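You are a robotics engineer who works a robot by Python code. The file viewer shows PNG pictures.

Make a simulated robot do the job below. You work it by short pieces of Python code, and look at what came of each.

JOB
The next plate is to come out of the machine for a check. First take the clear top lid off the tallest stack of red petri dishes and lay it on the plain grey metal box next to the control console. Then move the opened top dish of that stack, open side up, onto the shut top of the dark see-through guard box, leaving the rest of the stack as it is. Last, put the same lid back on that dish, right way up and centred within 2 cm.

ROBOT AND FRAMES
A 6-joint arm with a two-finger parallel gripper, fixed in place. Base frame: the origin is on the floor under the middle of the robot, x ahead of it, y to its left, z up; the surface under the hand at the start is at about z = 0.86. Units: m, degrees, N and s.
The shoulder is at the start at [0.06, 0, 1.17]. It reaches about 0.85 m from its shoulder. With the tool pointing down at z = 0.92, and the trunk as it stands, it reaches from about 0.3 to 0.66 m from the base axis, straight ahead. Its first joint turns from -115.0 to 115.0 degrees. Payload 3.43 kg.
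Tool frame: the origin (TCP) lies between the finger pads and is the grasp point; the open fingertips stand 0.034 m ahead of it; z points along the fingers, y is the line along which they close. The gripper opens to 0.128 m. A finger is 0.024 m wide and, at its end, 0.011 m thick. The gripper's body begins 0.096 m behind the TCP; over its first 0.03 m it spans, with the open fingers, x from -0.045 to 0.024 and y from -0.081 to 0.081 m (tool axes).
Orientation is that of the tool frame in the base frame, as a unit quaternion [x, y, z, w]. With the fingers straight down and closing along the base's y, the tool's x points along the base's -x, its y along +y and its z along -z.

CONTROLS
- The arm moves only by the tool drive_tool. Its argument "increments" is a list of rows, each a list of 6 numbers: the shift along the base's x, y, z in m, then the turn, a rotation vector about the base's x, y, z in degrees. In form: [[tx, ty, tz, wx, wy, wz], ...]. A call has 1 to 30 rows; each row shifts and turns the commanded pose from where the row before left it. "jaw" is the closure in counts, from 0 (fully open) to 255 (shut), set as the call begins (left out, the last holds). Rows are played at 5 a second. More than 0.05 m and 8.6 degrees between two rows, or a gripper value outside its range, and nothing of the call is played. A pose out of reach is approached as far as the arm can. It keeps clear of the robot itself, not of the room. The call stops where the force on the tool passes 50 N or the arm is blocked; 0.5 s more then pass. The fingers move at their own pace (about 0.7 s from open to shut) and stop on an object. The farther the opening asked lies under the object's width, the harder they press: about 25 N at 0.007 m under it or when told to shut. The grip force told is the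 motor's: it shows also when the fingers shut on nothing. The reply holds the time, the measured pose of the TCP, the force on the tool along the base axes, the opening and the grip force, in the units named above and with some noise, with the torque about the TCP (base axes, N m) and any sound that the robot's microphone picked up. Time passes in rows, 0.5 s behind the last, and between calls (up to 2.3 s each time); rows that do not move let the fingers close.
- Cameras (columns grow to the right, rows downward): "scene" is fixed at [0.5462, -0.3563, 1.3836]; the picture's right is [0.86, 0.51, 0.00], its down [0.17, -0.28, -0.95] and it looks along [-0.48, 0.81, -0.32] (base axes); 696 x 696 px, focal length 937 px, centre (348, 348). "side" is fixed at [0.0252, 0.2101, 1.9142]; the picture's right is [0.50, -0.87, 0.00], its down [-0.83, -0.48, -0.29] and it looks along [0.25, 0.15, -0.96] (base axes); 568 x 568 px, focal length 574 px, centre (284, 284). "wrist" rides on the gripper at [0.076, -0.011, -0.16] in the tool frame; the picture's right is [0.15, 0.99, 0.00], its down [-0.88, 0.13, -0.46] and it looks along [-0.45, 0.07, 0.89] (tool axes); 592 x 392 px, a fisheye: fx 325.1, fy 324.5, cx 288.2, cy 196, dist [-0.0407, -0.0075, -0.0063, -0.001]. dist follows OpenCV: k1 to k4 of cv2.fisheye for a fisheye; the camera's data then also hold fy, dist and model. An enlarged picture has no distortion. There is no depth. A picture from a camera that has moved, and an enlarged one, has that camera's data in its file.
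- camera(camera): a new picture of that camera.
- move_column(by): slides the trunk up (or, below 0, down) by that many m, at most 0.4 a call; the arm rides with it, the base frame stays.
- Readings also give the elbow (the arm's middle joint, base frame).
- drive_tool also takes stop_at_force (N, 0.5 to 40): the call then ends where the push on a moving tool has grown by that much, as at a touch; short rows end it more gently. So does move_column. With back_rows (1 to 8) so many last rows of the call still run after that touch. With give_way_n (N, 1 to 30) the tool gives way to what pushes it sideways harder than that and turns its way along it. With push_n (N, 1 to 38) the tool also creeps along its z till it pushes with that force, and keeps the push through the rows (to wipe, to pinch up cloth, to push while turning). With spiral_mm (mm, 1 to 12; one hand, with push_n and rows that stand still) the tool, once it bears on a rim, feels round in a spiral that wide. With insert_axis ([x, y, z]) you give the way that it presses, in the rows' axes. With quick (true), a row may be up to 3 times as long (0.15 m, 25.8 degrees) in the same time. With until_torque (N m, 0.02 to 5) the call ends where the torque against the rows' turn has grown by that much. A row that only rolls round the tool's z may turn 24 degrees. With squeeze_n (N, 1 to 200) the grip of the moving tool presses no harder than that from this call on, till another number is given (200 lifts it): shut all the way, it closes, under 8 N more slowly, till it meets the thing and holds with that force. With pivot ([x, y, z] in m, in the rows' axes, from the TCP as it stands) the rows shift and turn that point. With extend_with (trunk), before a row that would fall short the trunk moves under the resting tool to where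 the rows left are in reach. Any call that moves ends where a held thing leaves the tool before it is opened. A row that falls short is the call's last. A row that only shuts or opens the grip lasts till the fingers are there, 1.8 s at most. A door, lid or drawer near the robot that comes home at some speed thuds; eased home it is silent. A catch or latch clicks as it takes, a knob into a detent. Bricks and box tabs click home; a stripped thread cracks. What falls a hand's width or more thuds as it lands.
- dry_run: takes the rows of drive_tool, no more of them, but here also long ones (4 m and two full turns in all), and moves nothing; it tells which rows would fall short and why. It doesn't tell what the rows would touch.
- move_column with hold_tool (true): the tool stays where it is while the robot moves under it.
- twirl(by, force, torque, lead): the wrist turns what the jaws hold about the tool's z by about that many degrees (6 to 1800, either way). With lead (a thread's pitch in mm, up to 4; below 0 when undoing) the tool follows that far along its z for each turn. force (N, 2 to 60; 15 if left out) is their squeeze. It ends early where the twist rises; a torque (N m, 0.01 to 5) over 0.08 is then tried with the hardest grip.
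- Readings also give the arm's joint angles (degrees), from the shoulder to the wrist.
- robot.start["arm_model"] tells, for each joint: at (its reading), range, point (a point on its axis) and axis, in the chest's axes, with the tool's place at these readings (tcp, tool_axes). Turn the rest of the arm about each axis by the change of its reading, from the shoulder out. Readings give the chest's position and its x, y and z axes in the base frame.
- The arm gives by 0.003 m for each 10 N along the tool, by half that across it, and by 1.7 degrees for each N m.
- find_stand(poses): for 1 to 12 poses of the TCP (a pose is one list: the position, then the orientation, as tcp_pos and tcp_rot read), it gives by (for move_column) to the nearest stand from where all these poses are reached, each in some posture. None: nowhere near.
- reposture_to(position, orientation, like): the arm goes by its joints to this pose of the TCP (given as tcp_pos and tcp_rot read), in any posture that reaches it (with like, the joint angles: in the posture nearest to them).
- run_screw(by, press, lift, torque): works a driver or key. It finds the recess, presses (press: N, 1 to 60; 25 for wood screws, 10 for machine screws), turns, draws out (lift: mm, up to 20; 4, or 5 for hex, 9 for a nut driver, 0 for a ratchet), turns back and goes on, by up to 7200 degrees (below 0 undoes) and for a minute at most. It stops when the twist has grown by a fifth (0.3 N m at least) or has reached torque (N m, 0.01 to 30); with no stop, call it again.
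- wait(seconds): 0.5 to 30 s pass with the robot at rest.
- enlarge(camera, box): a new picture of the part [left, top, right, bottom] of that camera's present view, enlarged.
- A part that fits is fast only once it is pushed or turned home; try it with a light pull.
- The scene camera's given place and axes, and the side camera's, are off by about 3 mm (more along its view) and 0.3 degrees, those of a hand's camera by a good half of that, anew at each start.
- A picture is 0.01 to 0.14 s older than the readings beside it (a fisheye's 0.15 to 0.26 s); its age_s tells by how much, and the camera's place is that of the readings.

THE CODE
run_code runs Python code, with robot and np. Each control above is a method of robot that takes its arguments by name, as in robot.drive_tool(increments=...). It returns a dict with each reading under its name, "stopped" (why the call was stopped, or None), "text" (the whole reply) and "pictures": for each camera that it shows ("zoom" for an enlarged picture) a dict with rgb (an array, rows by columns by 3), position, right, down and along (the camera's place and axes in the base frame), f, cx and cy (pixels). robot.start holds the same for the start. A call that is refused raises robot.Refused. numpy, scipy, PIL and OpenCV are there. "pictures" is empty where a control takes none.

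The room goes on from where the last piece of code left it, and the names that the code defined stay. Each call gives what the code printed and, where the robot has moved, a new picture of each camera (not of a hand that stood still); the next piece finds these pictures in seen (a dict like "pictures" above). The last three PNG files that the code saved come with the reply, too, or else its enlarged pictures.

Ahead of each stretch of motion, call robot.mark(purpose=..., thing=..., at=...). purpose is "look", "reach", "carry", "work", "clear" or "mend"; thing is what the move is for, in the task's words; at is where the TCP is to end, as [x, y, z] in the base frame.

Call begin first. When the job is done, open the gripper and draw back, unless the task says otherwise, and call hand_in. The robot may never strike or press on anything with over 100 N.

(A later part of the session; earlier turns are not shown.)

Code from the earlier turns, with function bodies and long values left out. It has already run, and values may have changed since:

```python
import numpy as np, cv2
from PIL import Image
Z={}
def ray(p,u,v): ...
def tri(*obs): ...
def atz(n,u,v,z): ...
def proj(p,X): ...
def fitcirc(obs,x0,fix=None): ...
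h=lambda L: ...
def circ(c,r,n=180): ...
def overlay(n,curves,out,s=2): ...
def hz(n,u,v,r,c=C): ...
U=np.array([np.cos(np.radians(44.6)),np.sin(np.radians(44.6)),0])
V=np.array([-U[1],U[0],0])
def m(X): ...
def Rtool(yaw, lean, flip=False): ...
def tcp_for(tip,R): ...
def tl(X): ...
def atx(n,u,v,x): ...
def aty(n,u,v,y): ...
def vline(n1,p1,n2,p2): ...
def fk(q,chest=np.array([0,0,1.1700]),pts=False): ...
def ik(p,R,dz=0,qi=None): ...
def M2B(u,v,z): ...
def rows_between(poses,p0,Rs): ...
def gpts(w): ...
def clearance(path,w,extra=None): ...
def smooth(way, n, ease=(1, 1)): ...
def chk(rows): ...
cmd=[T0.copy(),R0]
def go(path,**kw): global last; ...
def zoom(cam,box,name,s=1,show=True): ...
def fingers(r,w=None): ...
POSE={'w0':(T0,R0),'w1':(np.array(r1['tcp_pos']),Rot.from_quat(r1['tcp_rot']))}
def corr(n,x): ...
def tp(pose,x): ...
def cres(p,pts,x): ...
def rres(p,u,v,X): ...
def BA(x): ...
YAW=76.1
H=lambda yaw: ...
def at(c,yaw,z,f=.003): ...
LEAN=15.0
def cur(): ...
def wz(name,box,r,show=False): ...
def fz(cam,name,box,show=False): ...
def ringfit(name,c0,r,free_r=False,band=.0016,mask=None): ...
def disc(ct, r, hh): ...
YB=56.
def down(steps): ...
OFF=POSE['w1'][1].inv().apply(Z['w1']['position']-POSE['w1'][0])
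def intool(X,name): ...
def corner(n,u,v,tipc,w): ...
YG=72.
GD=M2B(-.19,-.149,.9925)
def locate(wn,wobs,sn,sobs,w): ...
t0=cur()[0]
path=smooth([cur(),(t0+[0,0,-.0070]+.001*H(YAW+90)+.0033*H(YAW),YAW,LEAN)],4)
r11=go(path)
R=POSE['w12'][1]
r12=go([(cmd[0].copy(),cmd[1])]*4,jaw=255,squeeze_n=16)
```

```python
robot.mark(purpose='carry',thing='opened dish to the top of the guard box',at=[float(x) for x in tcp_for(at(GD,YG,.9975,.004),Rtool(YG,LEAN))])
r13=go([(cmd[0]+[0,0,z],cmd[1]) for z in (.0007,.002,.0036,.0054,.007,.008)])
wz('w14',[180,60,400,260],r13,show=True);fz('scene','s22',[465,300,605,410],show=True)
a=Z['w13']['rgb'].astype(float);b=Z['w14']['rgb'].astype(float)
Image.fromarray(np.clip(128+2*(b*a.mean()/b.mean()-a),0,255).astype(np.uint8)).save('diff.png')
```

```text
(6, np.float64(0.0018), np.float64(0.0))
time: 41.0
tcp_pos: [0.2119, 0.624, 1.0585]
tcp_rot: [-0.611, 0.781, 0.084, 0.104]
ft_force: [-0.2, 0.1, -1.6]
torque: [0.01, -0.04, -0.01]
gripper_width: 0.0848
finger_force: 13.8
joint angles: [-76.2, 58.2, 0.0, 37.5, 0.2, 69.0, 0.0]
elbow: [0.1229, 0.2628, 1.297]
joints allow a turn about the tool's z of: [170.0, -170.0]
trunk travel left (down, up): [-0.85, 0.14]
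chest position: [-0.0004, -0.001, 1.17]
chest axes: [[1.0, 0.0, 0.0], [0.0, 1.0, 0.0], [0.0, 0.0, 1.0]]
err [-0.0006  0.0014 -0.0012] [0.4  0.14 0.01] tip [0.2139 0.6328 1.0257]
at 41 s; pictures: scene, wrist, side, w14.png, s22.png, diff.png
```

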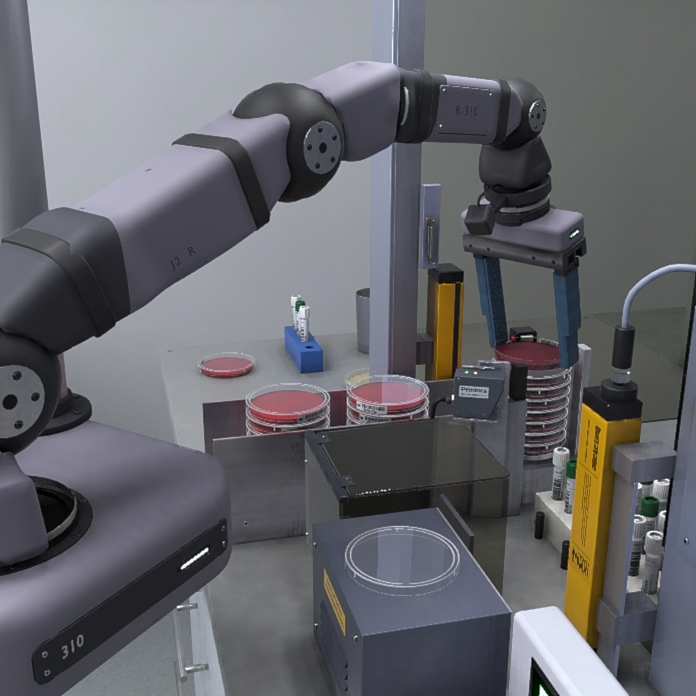

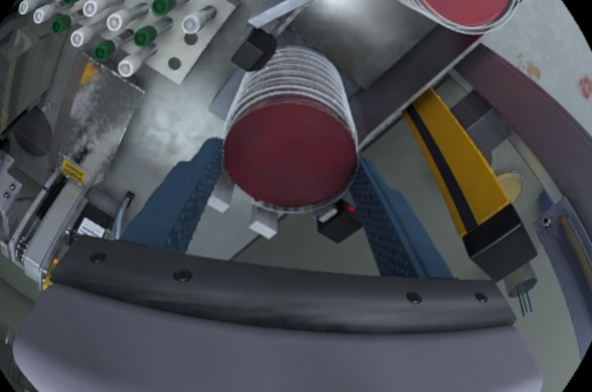

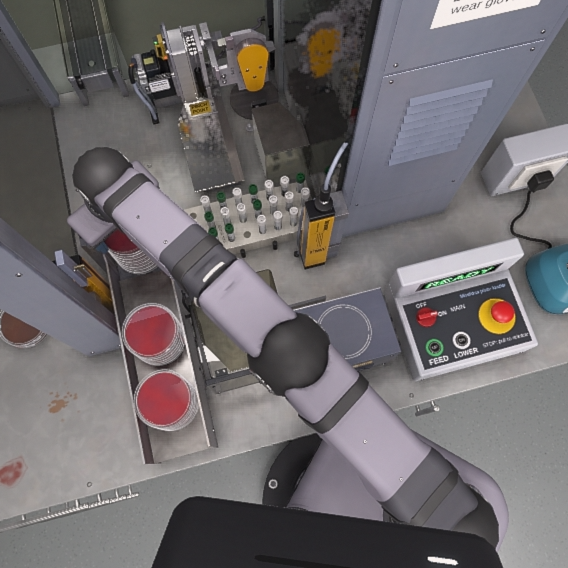

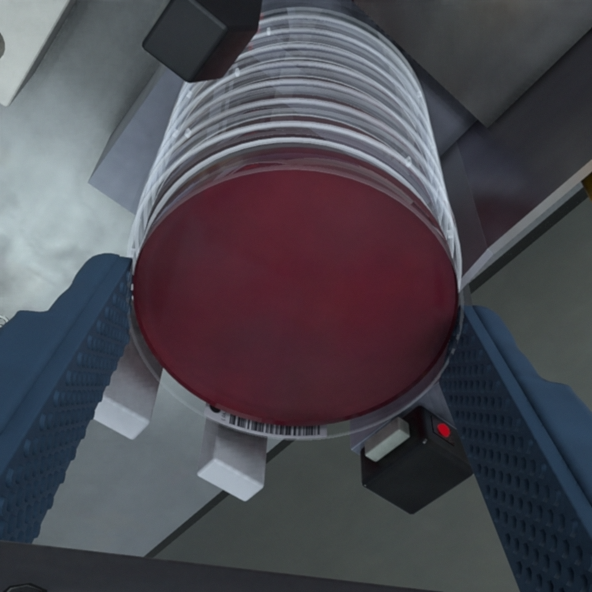

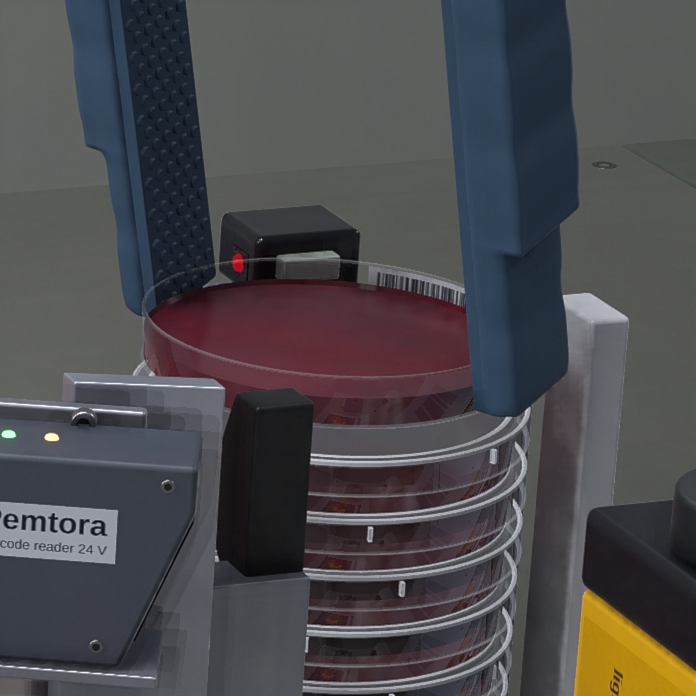

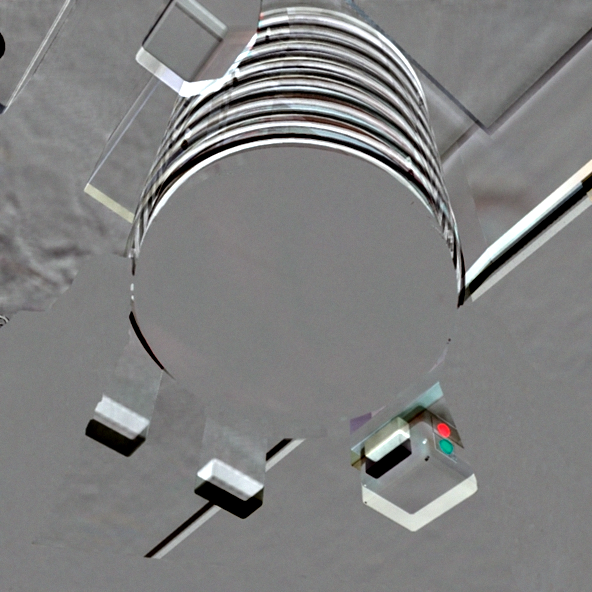

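```python
rw=robot.wait(seconds=1.0);print(rw['text'])
wz('w15',[180,60,400,260],rw)
a=Z['w14']['rgb'].astype(float);b=Z['w15']['rgb'].astype(float)
Image.fromarray(np.clip(128+2*(b*a.mean()/b.mean()-a),0,255).astype(np.uint8)).save('diff.png')
```

```text
time: 42.0
tcp_pos: [0.2117, 0.6241, 1.0583]
tcp_rot: [-0.611, 0.781, 0.083, 0.102]
ft_force: [0.3, 0.1, -0.6]
mean force: [-0.1, -0.34, -0.49]
torque: [0.02, 0.01, -0.04]
gripper_width: 0.0848
finger_force: 13.8
joint angles: [-76.2, 58.2, 0.0, 37.5, 0.2, 69.0, 0.0]
elbow: [0.1229, 0.2628, 1.297]
trunk travel left (down, up): [-0.85, 0.14]
chest position: [-0.0004, -0.001, 1.17]
chest axes: [[1.0, 0.0, 0.0], [0.0, 1.0, 0.0], [0.0, 0.0, 1.0]]
at 42 s; pictures: scene, wrist, side, diff.png
```

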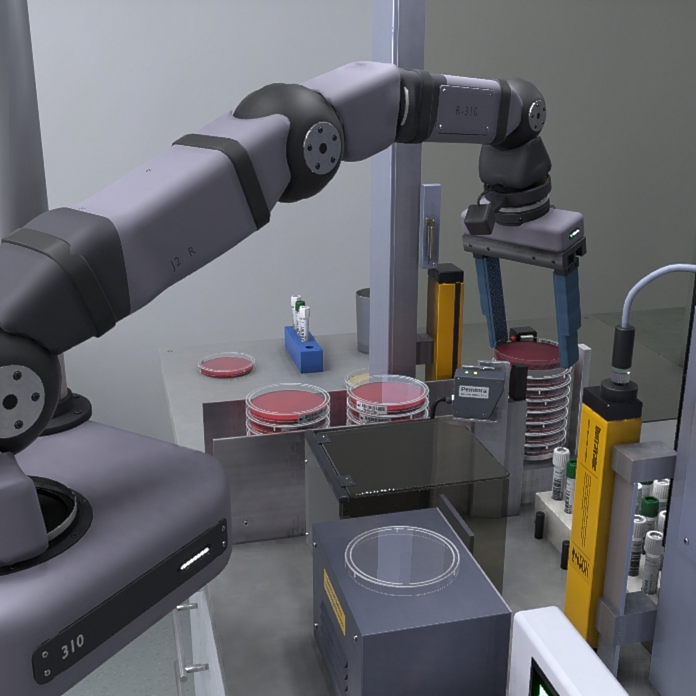

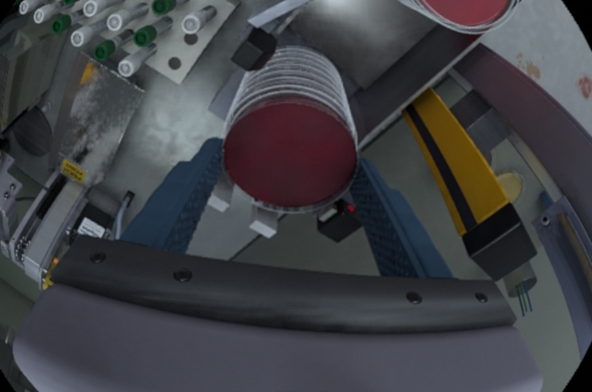

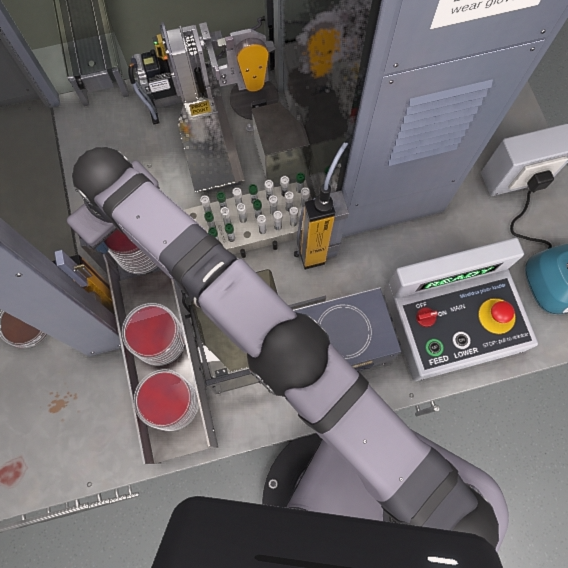

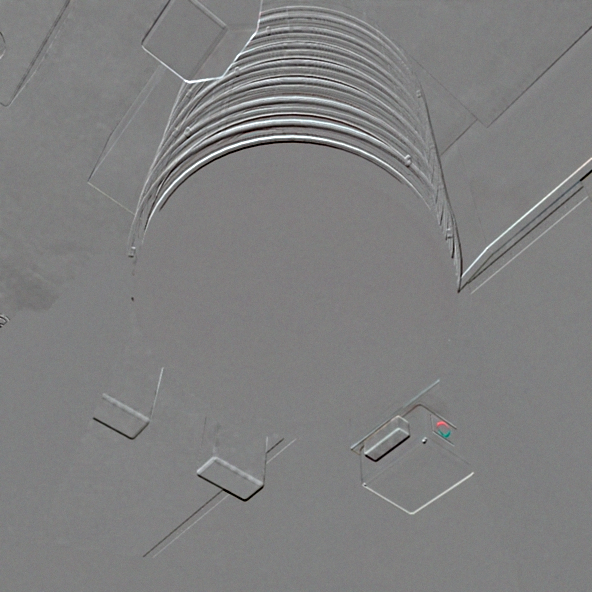

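```python
t0=cur()[0]
path=smooth([cur(),(t0+[0,0,.02],YAW,LEAN),(M2B(-.009,-.013,1.067),YAW,LEAN),(M2B(-.075,-.066,1.081),75,LEAN),(M2B(-.158,-.126,1.069),73,LEAN),(at(GD,YG,1.036,.004),YG,LEAN),(at(GD,YG,1.008,.004),YG,LEAN)],26,ease=(1,1))
print(clearance(path[4:],.085,disc([.004,0,.026],.043,.0125)))
rows=rows_between(path,*cmd);print(chk(rows))
d=robot.dry_run(increments=rows+[[0,0,-.012,0,0,0]])['text'];print(d)
if 'every row' in d:
    r14=go(path)
    wz('w16',[150,20,430,280],r14,show=True);fz('scene','s23',[300,350,530,540],show=True)
```

```text
{'post': (0.051, 0), 'catch': (0.033, 0), 'latch': (0.023, 0), 'curtL': (0.027, 0), 'reader': (0.017, 13), 'black': (0.017, 0), 'p1': (0.026, 0), 'p2': (0.023, 0), 'sens': (0.027, 0), 'sensb': (0.042, 0)}
(26, np.float64(0.0167), np.float64(0.39))
every row is in reach
(26, np.float64(0.0167), np.float64(0.39))
time: 47.4
tcp_pos: [0.1813, 0.3837, 1.0407]
tcp_rot: [-0.583, 0.802, 0.079, 0.107]
ft_force: [-0.3, -0.2, -1.3]
torque: [-0.02, 0.01, 0.02]
gripper_width: 0.0848
finger_force: 13.6
joint angles: [-72.2, 10.2, 0.0, 121.3, 0.3, 33.3, 0.0]
elbow: [0.0875, 0.0832, 1.4555]
joints allow a turn about the tool's z of: [170.0, -170.0]
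trunk travel left (down, up): [-0.85, 0.14]
chest position: [-0.0004, -0.001, 1.17]
chest axes: [[1.0, 0.0, 0.0], [0.0, 1.0, 0.0], [0.0, 0.0, 1.0]]
err [-0.0019 -0.0012 -0.0001] [0.3  0.02 0.04] tip [0.184  0.3922 1.0079]
at 47 s; pictures: scene, wrist, side, w16.png, s23.png
```

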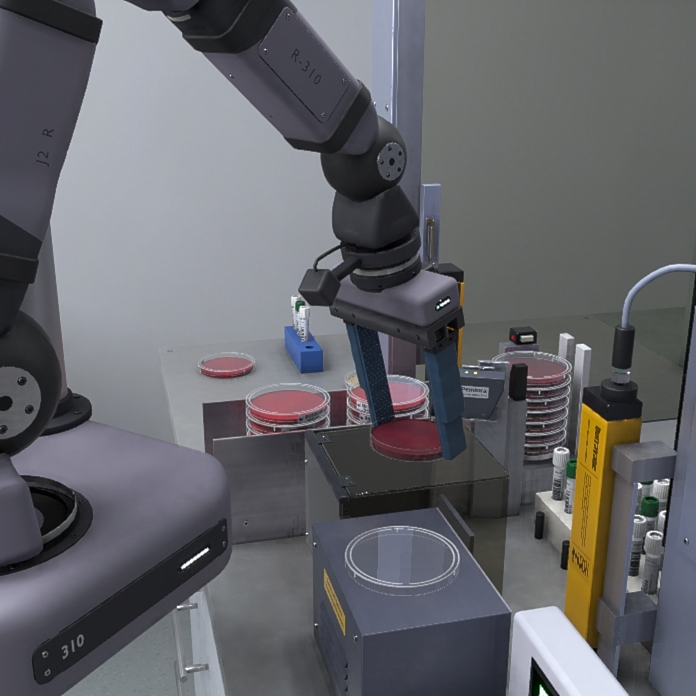

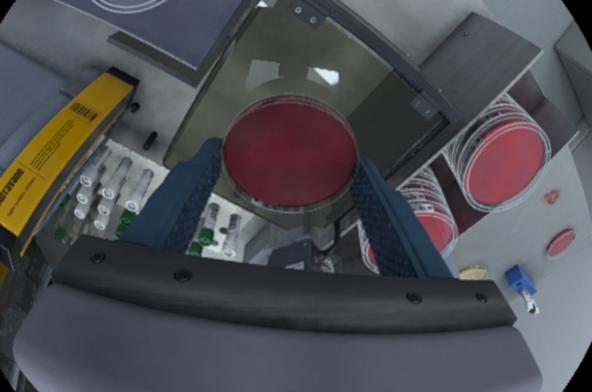

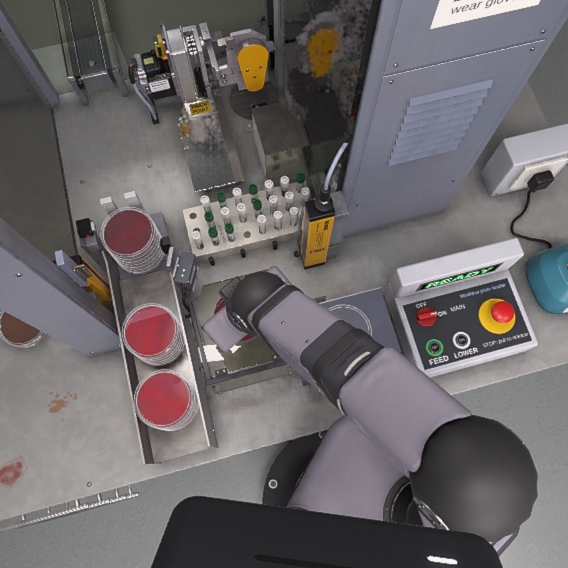

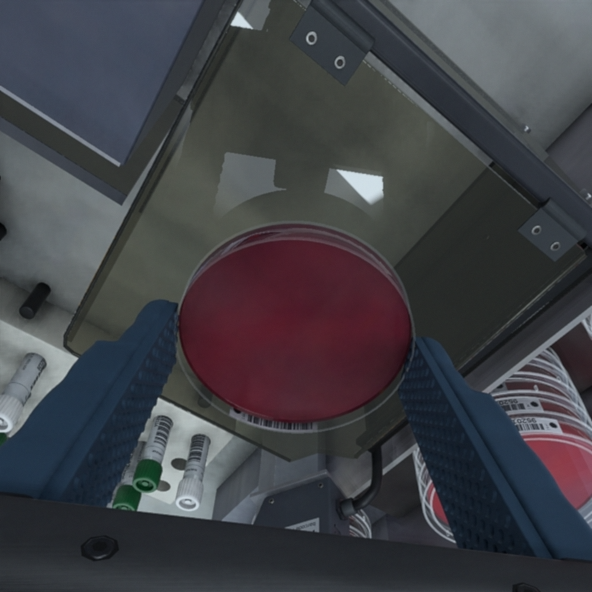

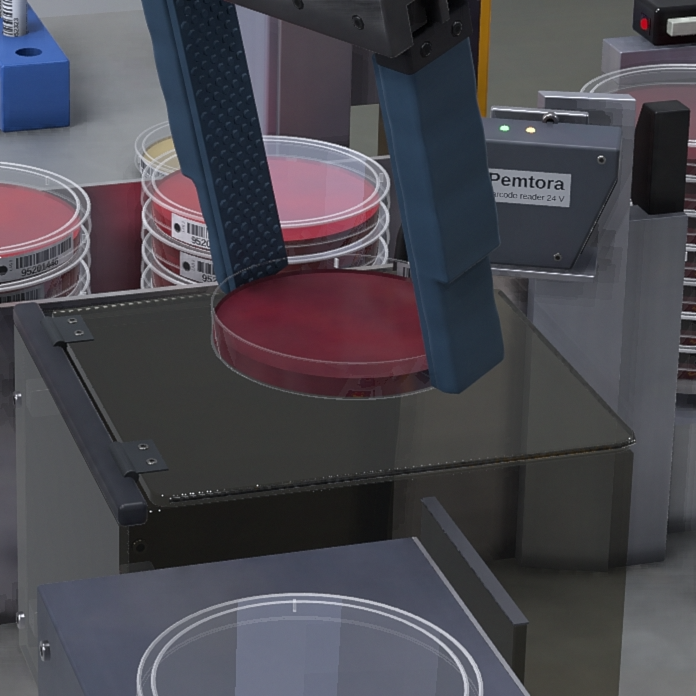

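```python
pre=(cmd[0].copy(),cmd[1])
r15=go(down([.003,.0025,.002,.001,.001,.001,.001,.001,.001,.001]),stop_at_force=2)
if r15['stopped']: cmd[0]=np.r_[pre[0][:2],r15['tcp_pos'][2]];cmd[1]=pre[1]
wz('w17',[150,20,430,280],r15,show=True);fz('scene','s24',[300,350,530,540],show=True)
```

```text
(10, np.float64(0.003), np.float64(0.0))
time: 49.5
tcp_pos: [0.1814, 0.3846, 1.03]
tcp_rot: [-0.582, 0.802, 0.08, 0.108]
ft_force: [-0.5, -0.1, -0.2]
torque: [0.0, -0.04, 0.0]
gripper_width: 0.0848
finger_force: 15.0
joint angles: [-72.4, 11.4, 0.0, 121.8, 0.2, 31.5, 0.2]
elbow: [0.0877, 0.0878, 1.4557]
joints allow a turn about the tool's z of: [170.0, -170.0]
trunk travel left (down, up): [-0.85, 0.14]
chest position: [-0.0004, -0.0011, 1.17]
chest axes: [[1.0, 0.0, 0.0], [0.0, 1.0, 0.0001], [0.0, -0.0001, 1.0]]
stopped in row 8: the force on the tool changed by as much as was asked; the commanded pose now lies on the row's line, as far along as the tool got
err [-0.0018 -0.0003  0.0037] [ 0.47  0.   -0.04] tip [0.1841 0.3932 0.9972]
at 50 s; pictures: scene, wrist, side, w17.png, s24.png
```

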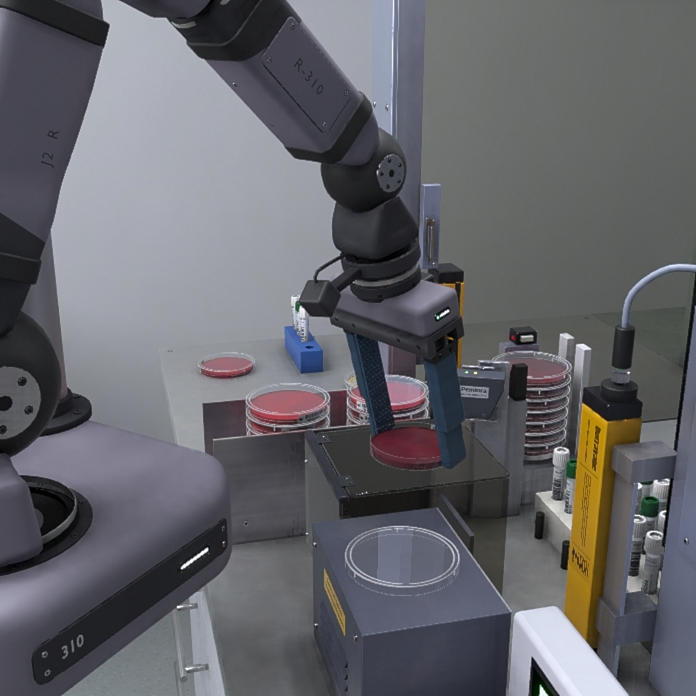

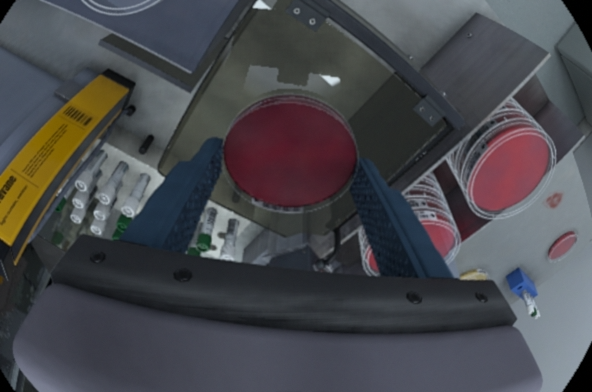

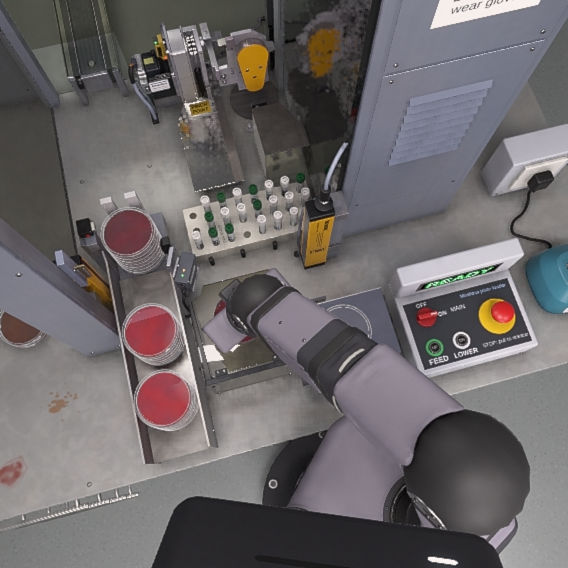

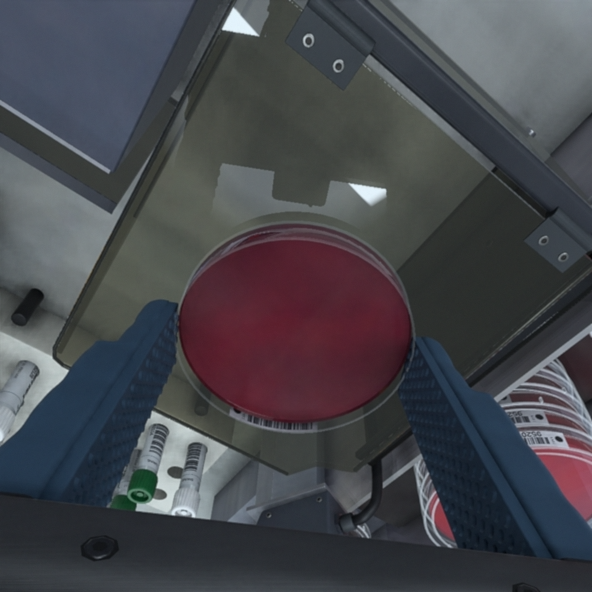

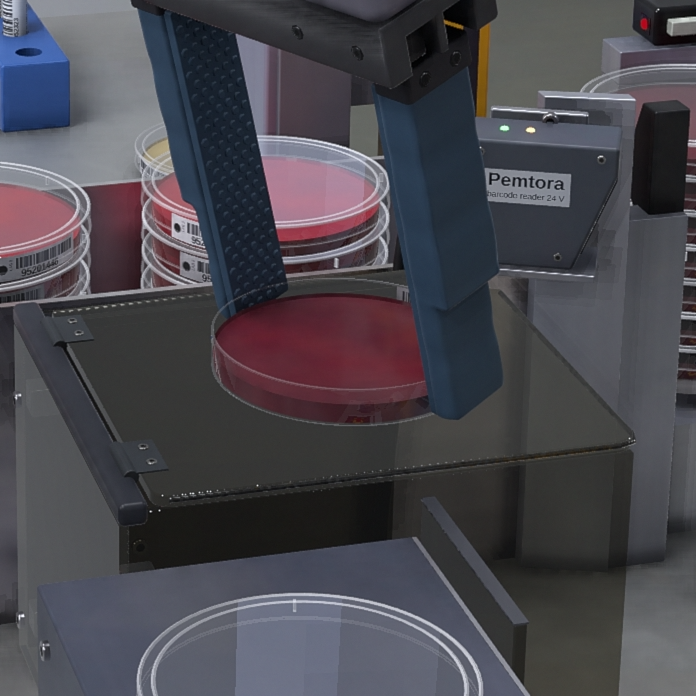

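```python
fz('scene','s25',[335,490,475,630])
cl=ringfit('s25_c',[.2535,.231,.983],.045,band=.002);print(cl)
print(ringfit('s12_c',[.2535,.231,.983],.045,band=.002), ringfit('s11_c',[.2545,.232,.991],.045,band=.002))
overlay('s25_c',[(circ(cl[0],.045),(0,255,0))],'o1.png')
for n in ('w4',):
    R=POSE[n][1];print(Z[n]['position']-R.apply(OFF)+R.apply([0,0,.034]))
```

```text
(array([0.25316983, 0.23154426, 0.98375462]), 90, np.float64(0.05830458380297108))
(array([0.24915461, 0.24159149, 0.97601063]), 44, np.float64(0.37260366825597974)) (array([0.25092814, 0.24092183, 0.98607908]), 41, np.float64(0.4100975279875162))
[0.25762709 0.2361476  0.98652527]
at 50 s; pictures: o1.png
```

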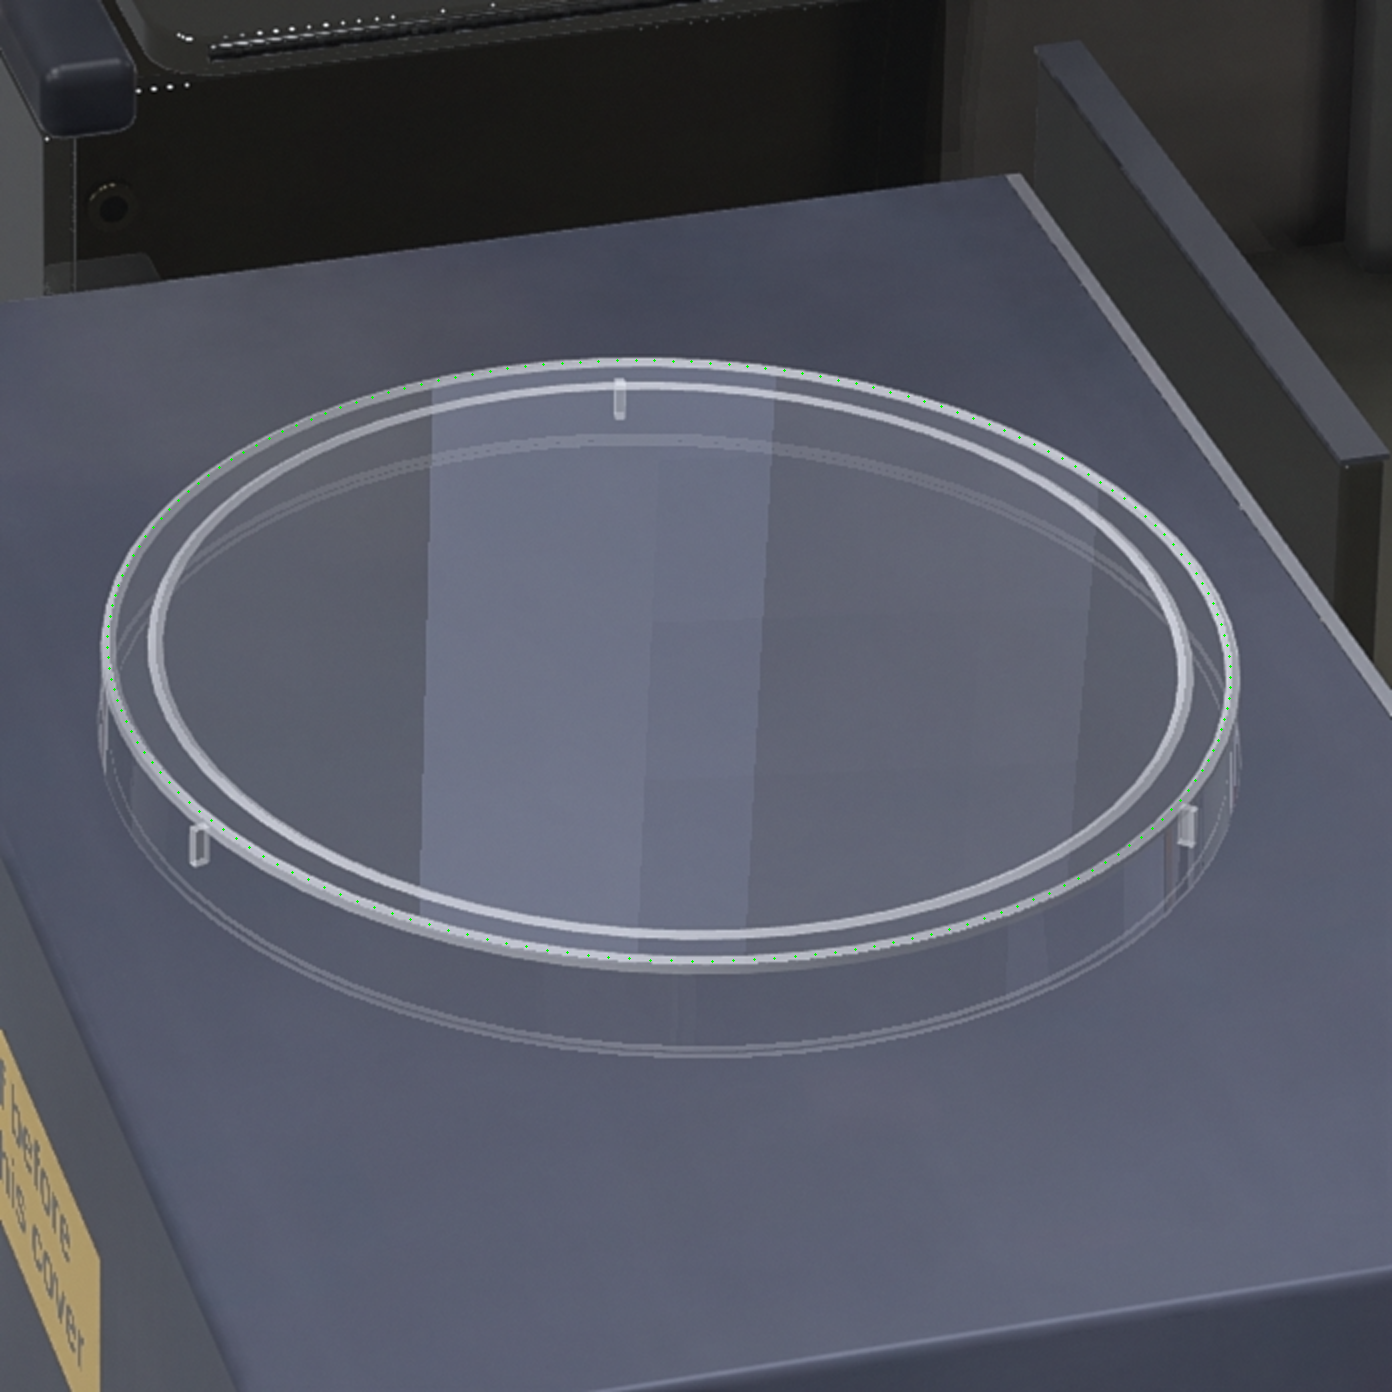

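```python
cmd[0]=cmd[0]+np.array([-.0013,-.0007,0])
LD=cl[0].copy()
t0=cur()[0];print(cur())
pa=[(cmd[0]+[0,0,z],cmd[1]) for z in (.0,.0003,.001,.004,.011,.02)]
tb=t0+[0,0,.02]
pb=smooth([(tb,YG,LEAN),(tb+[0,0,.014]-.012*V-.004*U,71,LEAN),((tb+at(LD,YB,1.0))/2*[1,1,0]+[0,0,1.036],64,LEAN),(at(LD,YB,1.016,.004)+.008*V,57,LEAN),(at(LD,YB,.998,.004),YB,LEAN),(at(LD,YB,.985,.004),YB,LEAN)],16,ease=(1,2))
print(clearance(pb,.104))
print(np.array([p+R.apply([0,0,.034]) for p,R in pb]).round(3))
d=robot.dry_run(increments=rows_between(pa+pb,*cmd))['text'];print(d)
if 'every row' in d:
    robot.mark(purpose='clear',thing='opened dish on the guard box',at=[float(x) for x in pa[-1][0]])
    go(pa,jaw=46)
    robot.mark(purpose='reach',thing='clear lid on the grey metal box',at=[float(x) for x in pb[-1][0]-[0,0,.007]])
    r16=go(pb)
    wz('w18',[180,60,400,260],r16,show=True);fz('scene','s26',[350,395,490,500],show=True)
    R=POSE['w18'][1];c18=ringfit('w18_c',LD,.045,band=.003);c18=ringfit('w18_c',c18[0],.045);print(c18,intool(c18[0],'w18'))
    overlay('w18_c',[(circ(c18[0],.045),(0,255,0))],'w18.png')
```

```text
(array([0.18464136, 0.39257566, 0.99715852]), 72.0, 14.999999999999996)
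{'console': (0.021, 15)}
[[0.185 0.391 1.02 ]
 [0.188 0.386 1.028]
 [0.192 0.377 1.032]
 [0.199 0.363 1.034]
 [0.206 0.346 1.035]
 [0.213 0.329 1.036]
 [0.22  0.312 1.036]
 [0.227 0.295 1.035]
 [0.234 0.276 1.032]
 [0.241 0.259 1.026]
 [0.247 0.245 1.02 ]
 [0.253 0.238 1.011]
 [0.255 0.235 0.997]
 [0.255 0.235 0.989]
 [0.255 0.235 0.985]
 [0.255 0.235 0.985]]
every row is in reach
(6, np.float64(0.009), np.float64(0.0))
time: 51.3
tcp_pos: [0.1813, 0.3869, 1.0512]
tcp_rot: [-0.582, 0.802, 0.08, 0.108]
ft_force: [-0.1, -0.9, 0.0]
torque: [-0.01, -0.03, 0.01]
gripper_width: 0.1051
finger_force: 0.0
joint angles: [-72.4, 9.1, 0.0, 120.3, 0.2, 35.2, 0.3]
elbow: [0.0849, 0.0749, 1.4594]
joints allow a turn about the tool's z of: [170.0, -170.0]
trunk travel left (down, up): [-0.85, 0.14]
chest position: [-0.0006, -0.0012, 1.17]
chest axes: [[1.0, 0.0, 0.0002], [0.0, 1.0, 0.0002], [-0.0002, -0.0002, 1.0]]
err [-0.0006  0.0027  0.0012] [ 0.47  0.   -0.04] tip [0.184  0.3955 1.0184]
(16, np.float64(0.02), np.float64(1.82))
time: 54.8
tcp_pos: [0.2519, 0.2303, 1.0189]
tcp_rot: [-0.465, 0.875, 0.064, 0.117]
ft_force: [-1.4, 0.2, -1.0]
torque: [0.0, 0.02, 0.03]
gripper_width: 0.1051
finger_force: 0.1
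joint angles: [-48.5, -4.8, 0.0, 144.3, 5.3, 25.4, -11.9]
elbow: [0.0659, 0.0034, 1.4701]
joints allow a turn about the tool's z of: [180.0, -160.0]
trunk travel left (down, up): [-0.85, 0.14]
chest position: [-0.0004, -0.0011, 1.17]
chest axes: [[1.0, 0.0, 0.0], [0.0, 1.0, 0.0001], [0.0, -0.0001, 1.0]]
err [0.0014 0.0027 0.0011] [ 0.38 -0.03 -0.  ] tip [0.2568 0.2378 0.9861]
(array([0.25253228, 0.23007501, 0.98286166]), 89, np.float64(0.07097017537072305)) [ 0.0094 -0.0013  0.0356]
at 55 s; pictures: scene, wrist, side, s26.png, w18.png
```

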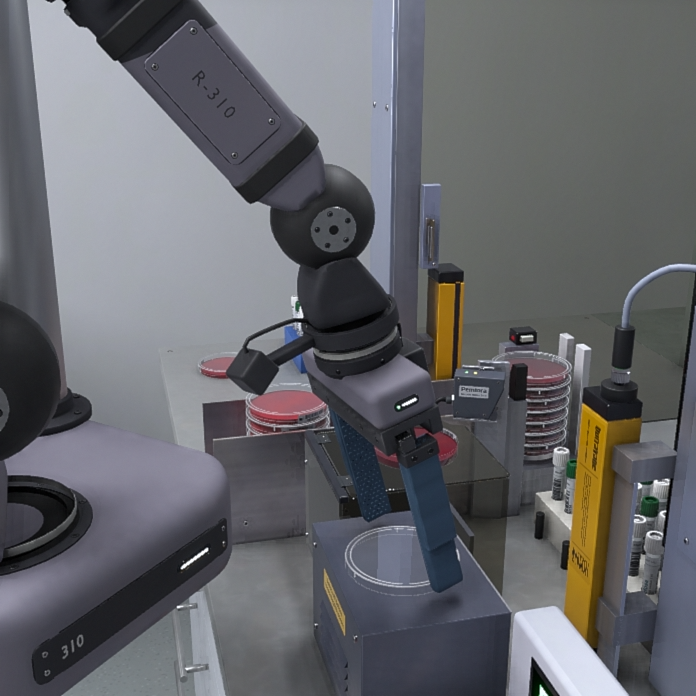

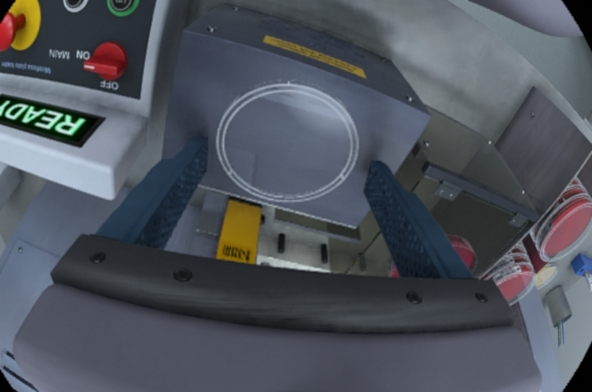

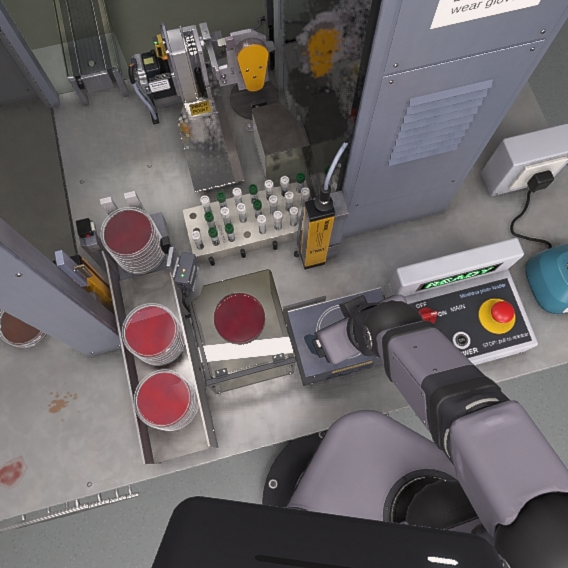

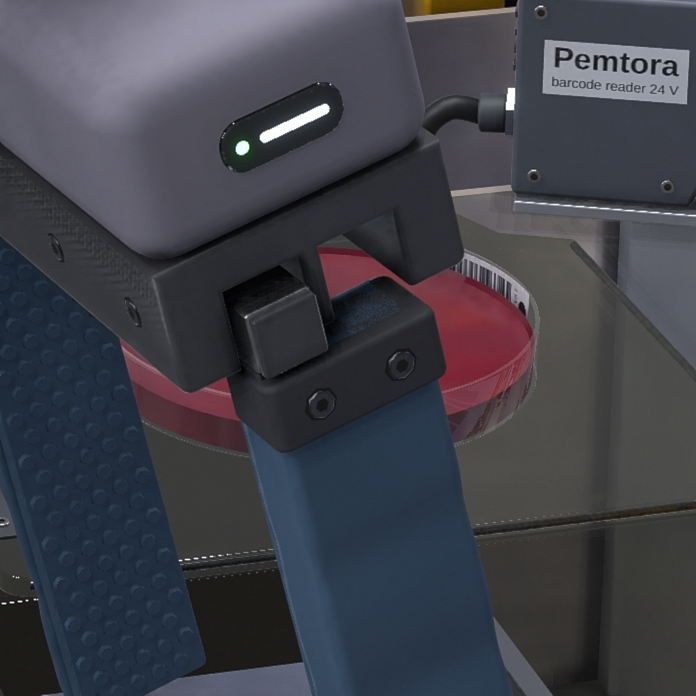

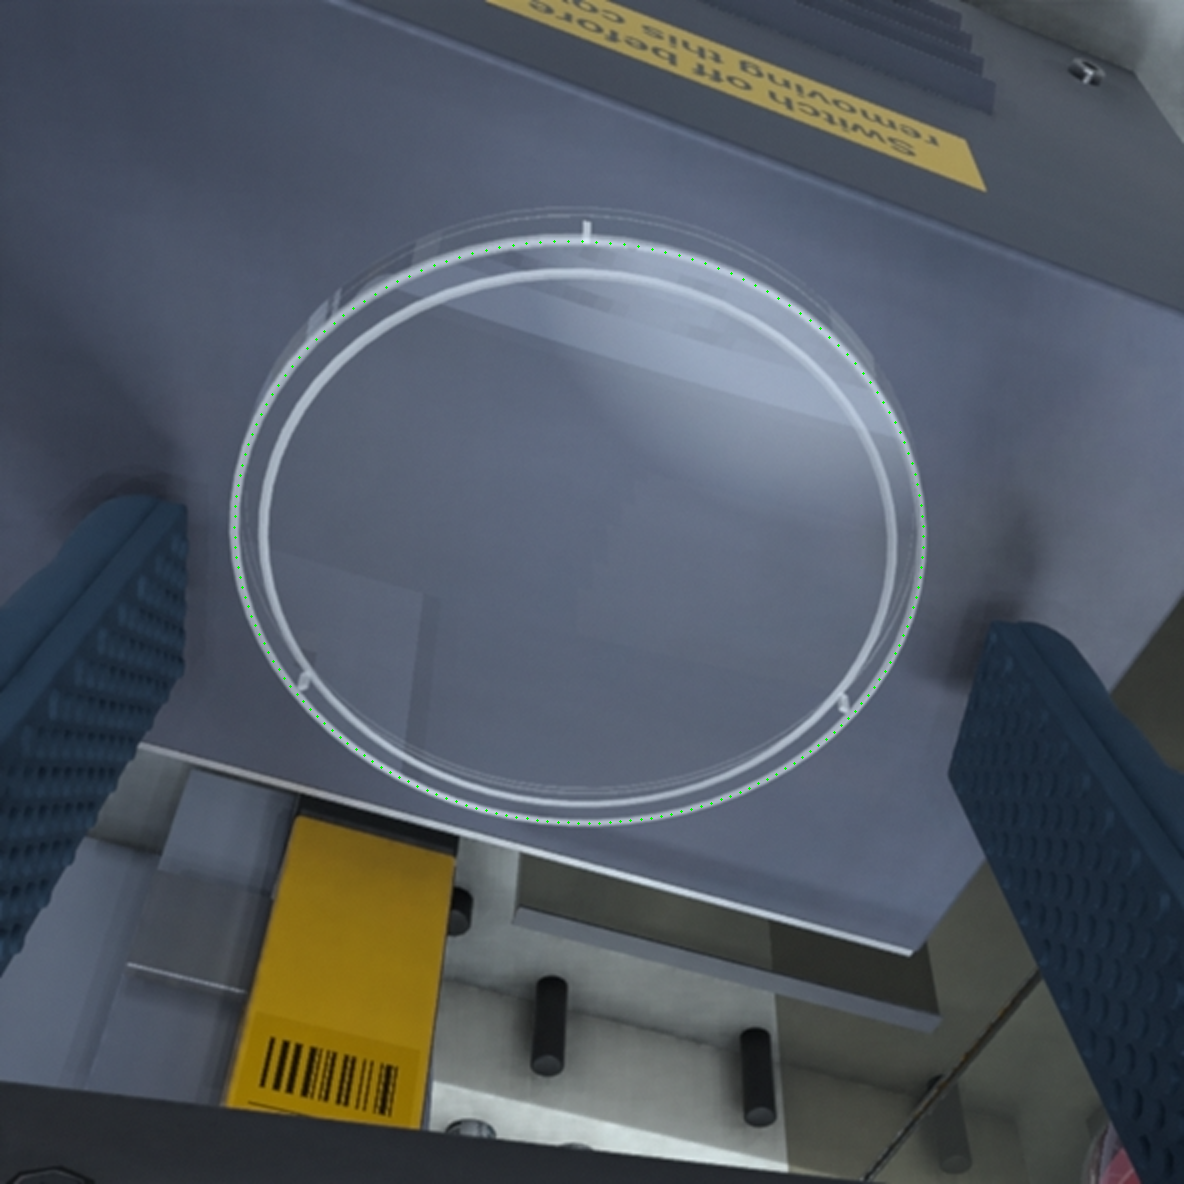

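```python
fz('side','d20',[192,271,288,367])
pre=(cmd[0].copy(),cmd[1])
lat=-.0035*H(YB)-.0019*H(YB+90)
zs=np.cumsum([.002,.002,.0015,.001,.001,.001,.001]);fr=[.35,.75,1,1,1,1,1]
path=[(pre[0]+lat*f-[0,0,z],pre[1]) for f,z in zip(fr,zs)]
r17=go(path,stop_at_force=2)
if r17['stopped']: cmd[0]=np.r_[(pre[0]+lat)[:2],r17['tcp_pos'][2]];cmd[1]=pre[1]
wz('w19',[180,60,400,260],r17);c19=ringfit('w19_c',c18[0],.045,band=.003);c19=ringfit('w19_c',c19[0],.045);q=intool(c19[0],'w19');print(c19,q)
fz('scene','s27',[310,470,520,680],show=True)
overlay('d20_c',[(circ(np.r_[GD[:2],1.0046],.0425),(0,255,0))],'o1.png')
```

```text
(7, np.float64(0.0026), np.float64(0.0))
time: 56.5
tcp_pos: [0.2527, 0.2254, 1.0109]
tcp_rot: [-0.465, 0.875, 0.064, 0.117]
ft_force: [0.4, -0.6, -0.3]
torque: [-0.01, -0.05, 0.0]
gripper_width: 0.1051
finger_force: 0.1
joint angles: [-47.6, -3.9, 0.0, 145.5, 6.2, 23.4, -13.7]
elbow: [0.0716, 0.0115, 1.4676]
joints allow a turn about the tool's z of: [180.0, -160.0]
trunk travel left (down, up): [-0.85, 0.14]
chest position: [-0.0004, -0.001, 1.17]
chest axes: [[1.0, 0.0, 0.0], [0.0, 1.0, 0.0], [0.0, 0.0, 1.0]]
stopped in row 6: the force on the tool changed by as much as was asked; the commanded pose now lies on the row's line, as far along as the tool got
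err [0.0026 0.0018 0.0026] [ 0.38 -0.03 -0.  ] tip [0.2576 0.2329 0.9781]
(array([0.25296231, 0.23027639, 0.98231217]), 89, np.float64(0.05558844426942225)) [0.0042 0.0016 0.0286]
at 56 s; pictures: scene, wrist, side, s27.png, o1.png
```

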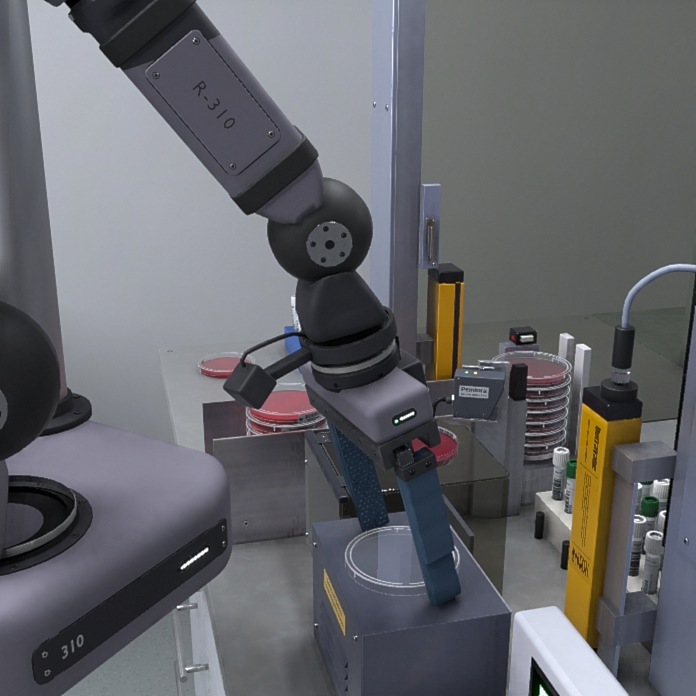

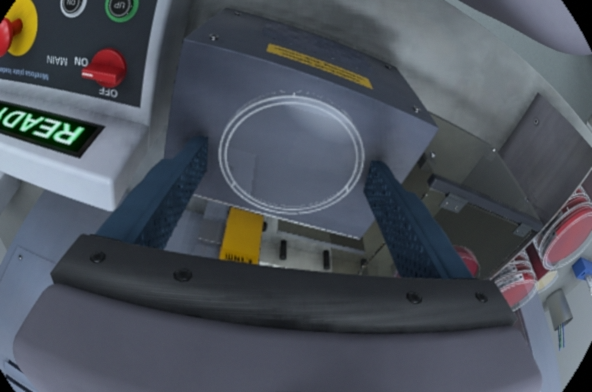

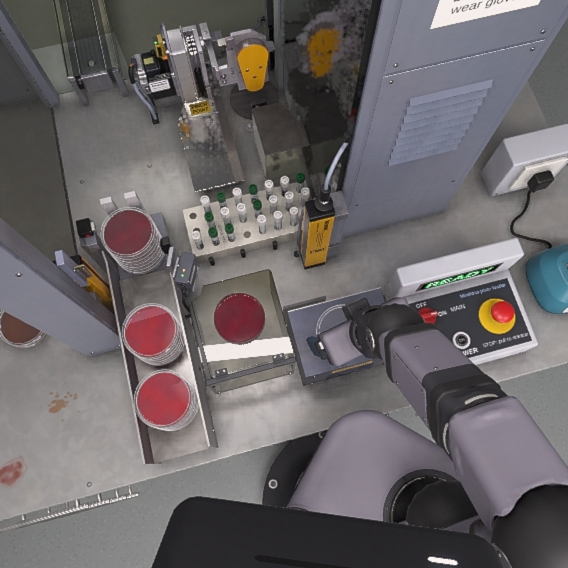

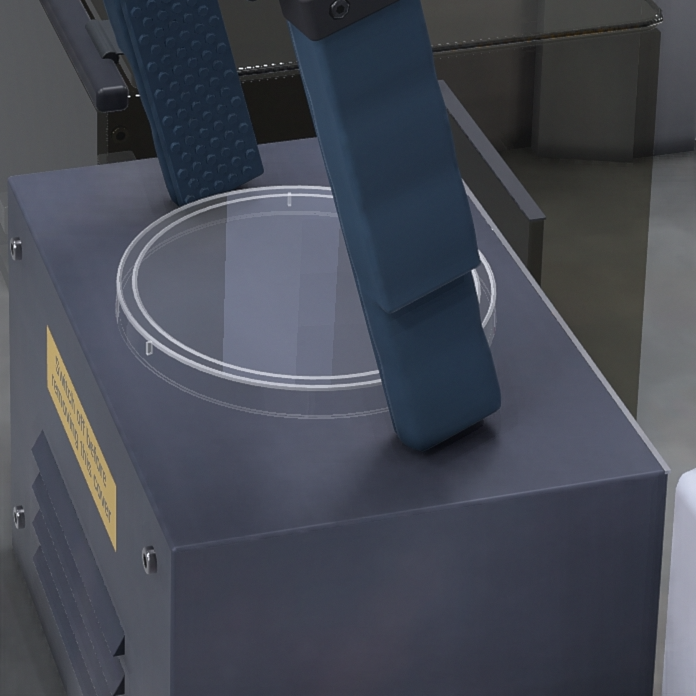

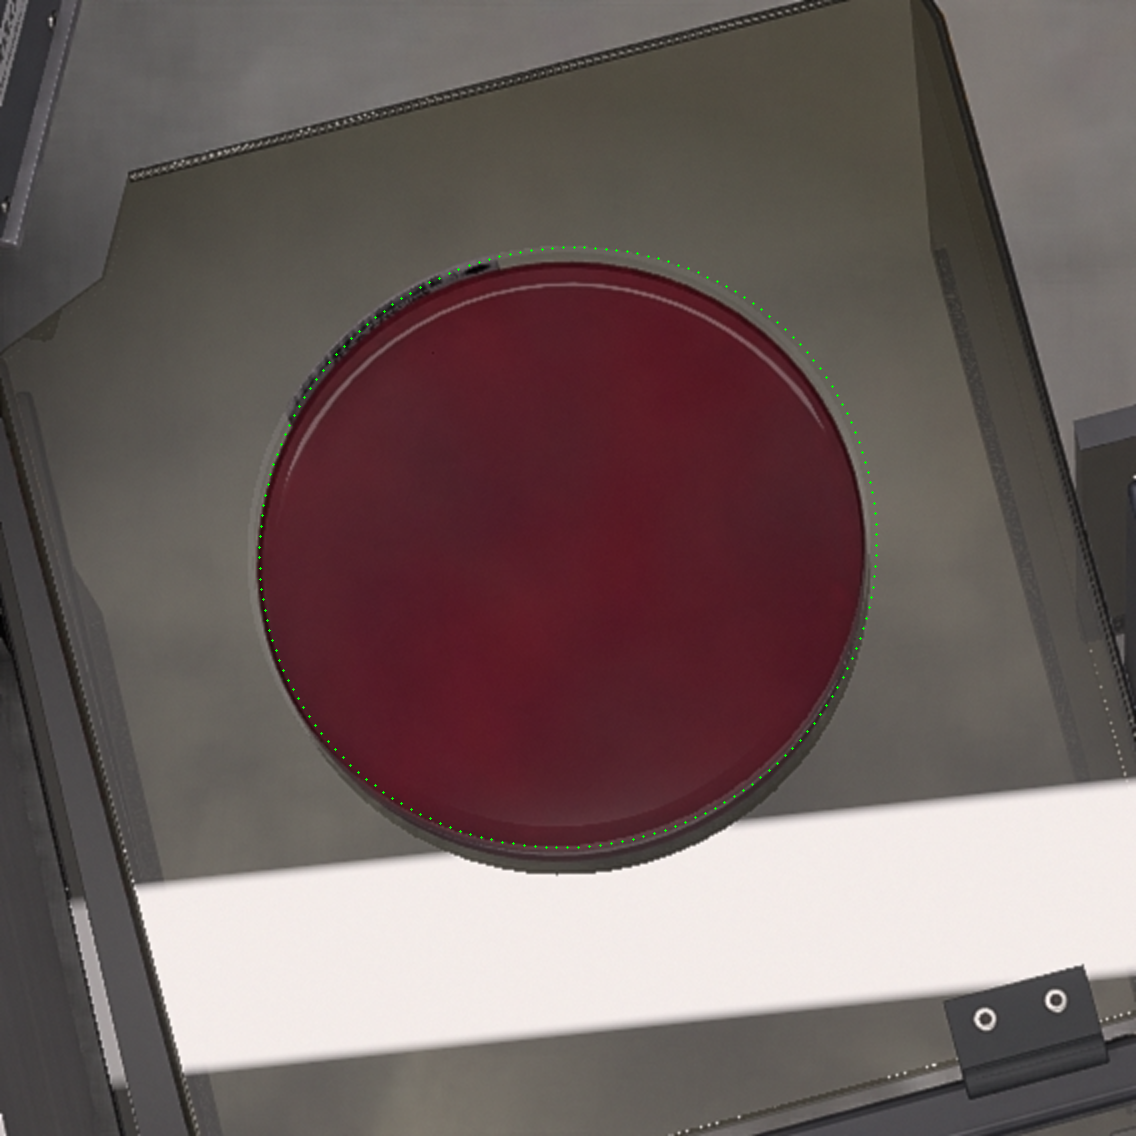

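```python
r18=go([(cmd[0].copy(),cmd[1])]*4,jaw=255,squeeze_n=11)
wz('w20',[180,60,400,260],r18,show=True);c20=ringfit('w20_c',c19[0],.045,band=.003);c20=ringfit('w20_c',c20[0],.045);q=intool(c20[0],'w20');print(c20,q)
dd=h([(251,550),(275,440),(350,330),(450,268),(560,250),(680,272),(790,355),(850,450),(868,550),(845,665),(780,765),(680,830),(560,851),(440,828),(330,750),(270,650)])
print(fitcirc([('d20_c',dd)],[*GD,.0425],fix={2:1.0046}))
```

```text
(4, np.float64(0.0), np.float64(0.0))
time: 58.0
tcp_pos: [0.2527, 0.2253, 1.0109]
tcp_rot: [-0.465, 0.875, 0.064, 0.116]
ft_force: [-0.1, -0.2, 0.5]
mean force: [-0.07, -0.1, 0.1]
torque: [0.0, -0.01, -0.01]
gripper_width: 0.0912
finger_force: 9.2
joint angles: [-47.5, -3.9, 0.0, 145.5, 6.2, 23.4, -13.7]
elbow: [0.0716, 0.0115, 1.4676]
joints allow a turn about the tool's z of: [180.0, -160.0]
trunk travel left (down, up): [-0.85, 0.14]
chest position: [-0.0004, -0.001, 1.17]
chest axes: [[1.0, 0.0, 0.0], [0.0, 1.0, 0.0], [0.0, 0.0, 1.0]]
err [0.0026 0.0017 0.    ] [0.32 0.07 0.01] tip [0.2576 0.2328 0.9781]
(array([0.25394944, 0.22964949, 0.98235594]), 89, np.float64(0.0680102455844762)) [0.0038 0.0003 0.0285]
(array([0.1837, 0.3901, 1.0046, 0.0425]), np.float64(0.00092))
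at 58 s; pictures: scene, wrist, side, w20.png
```

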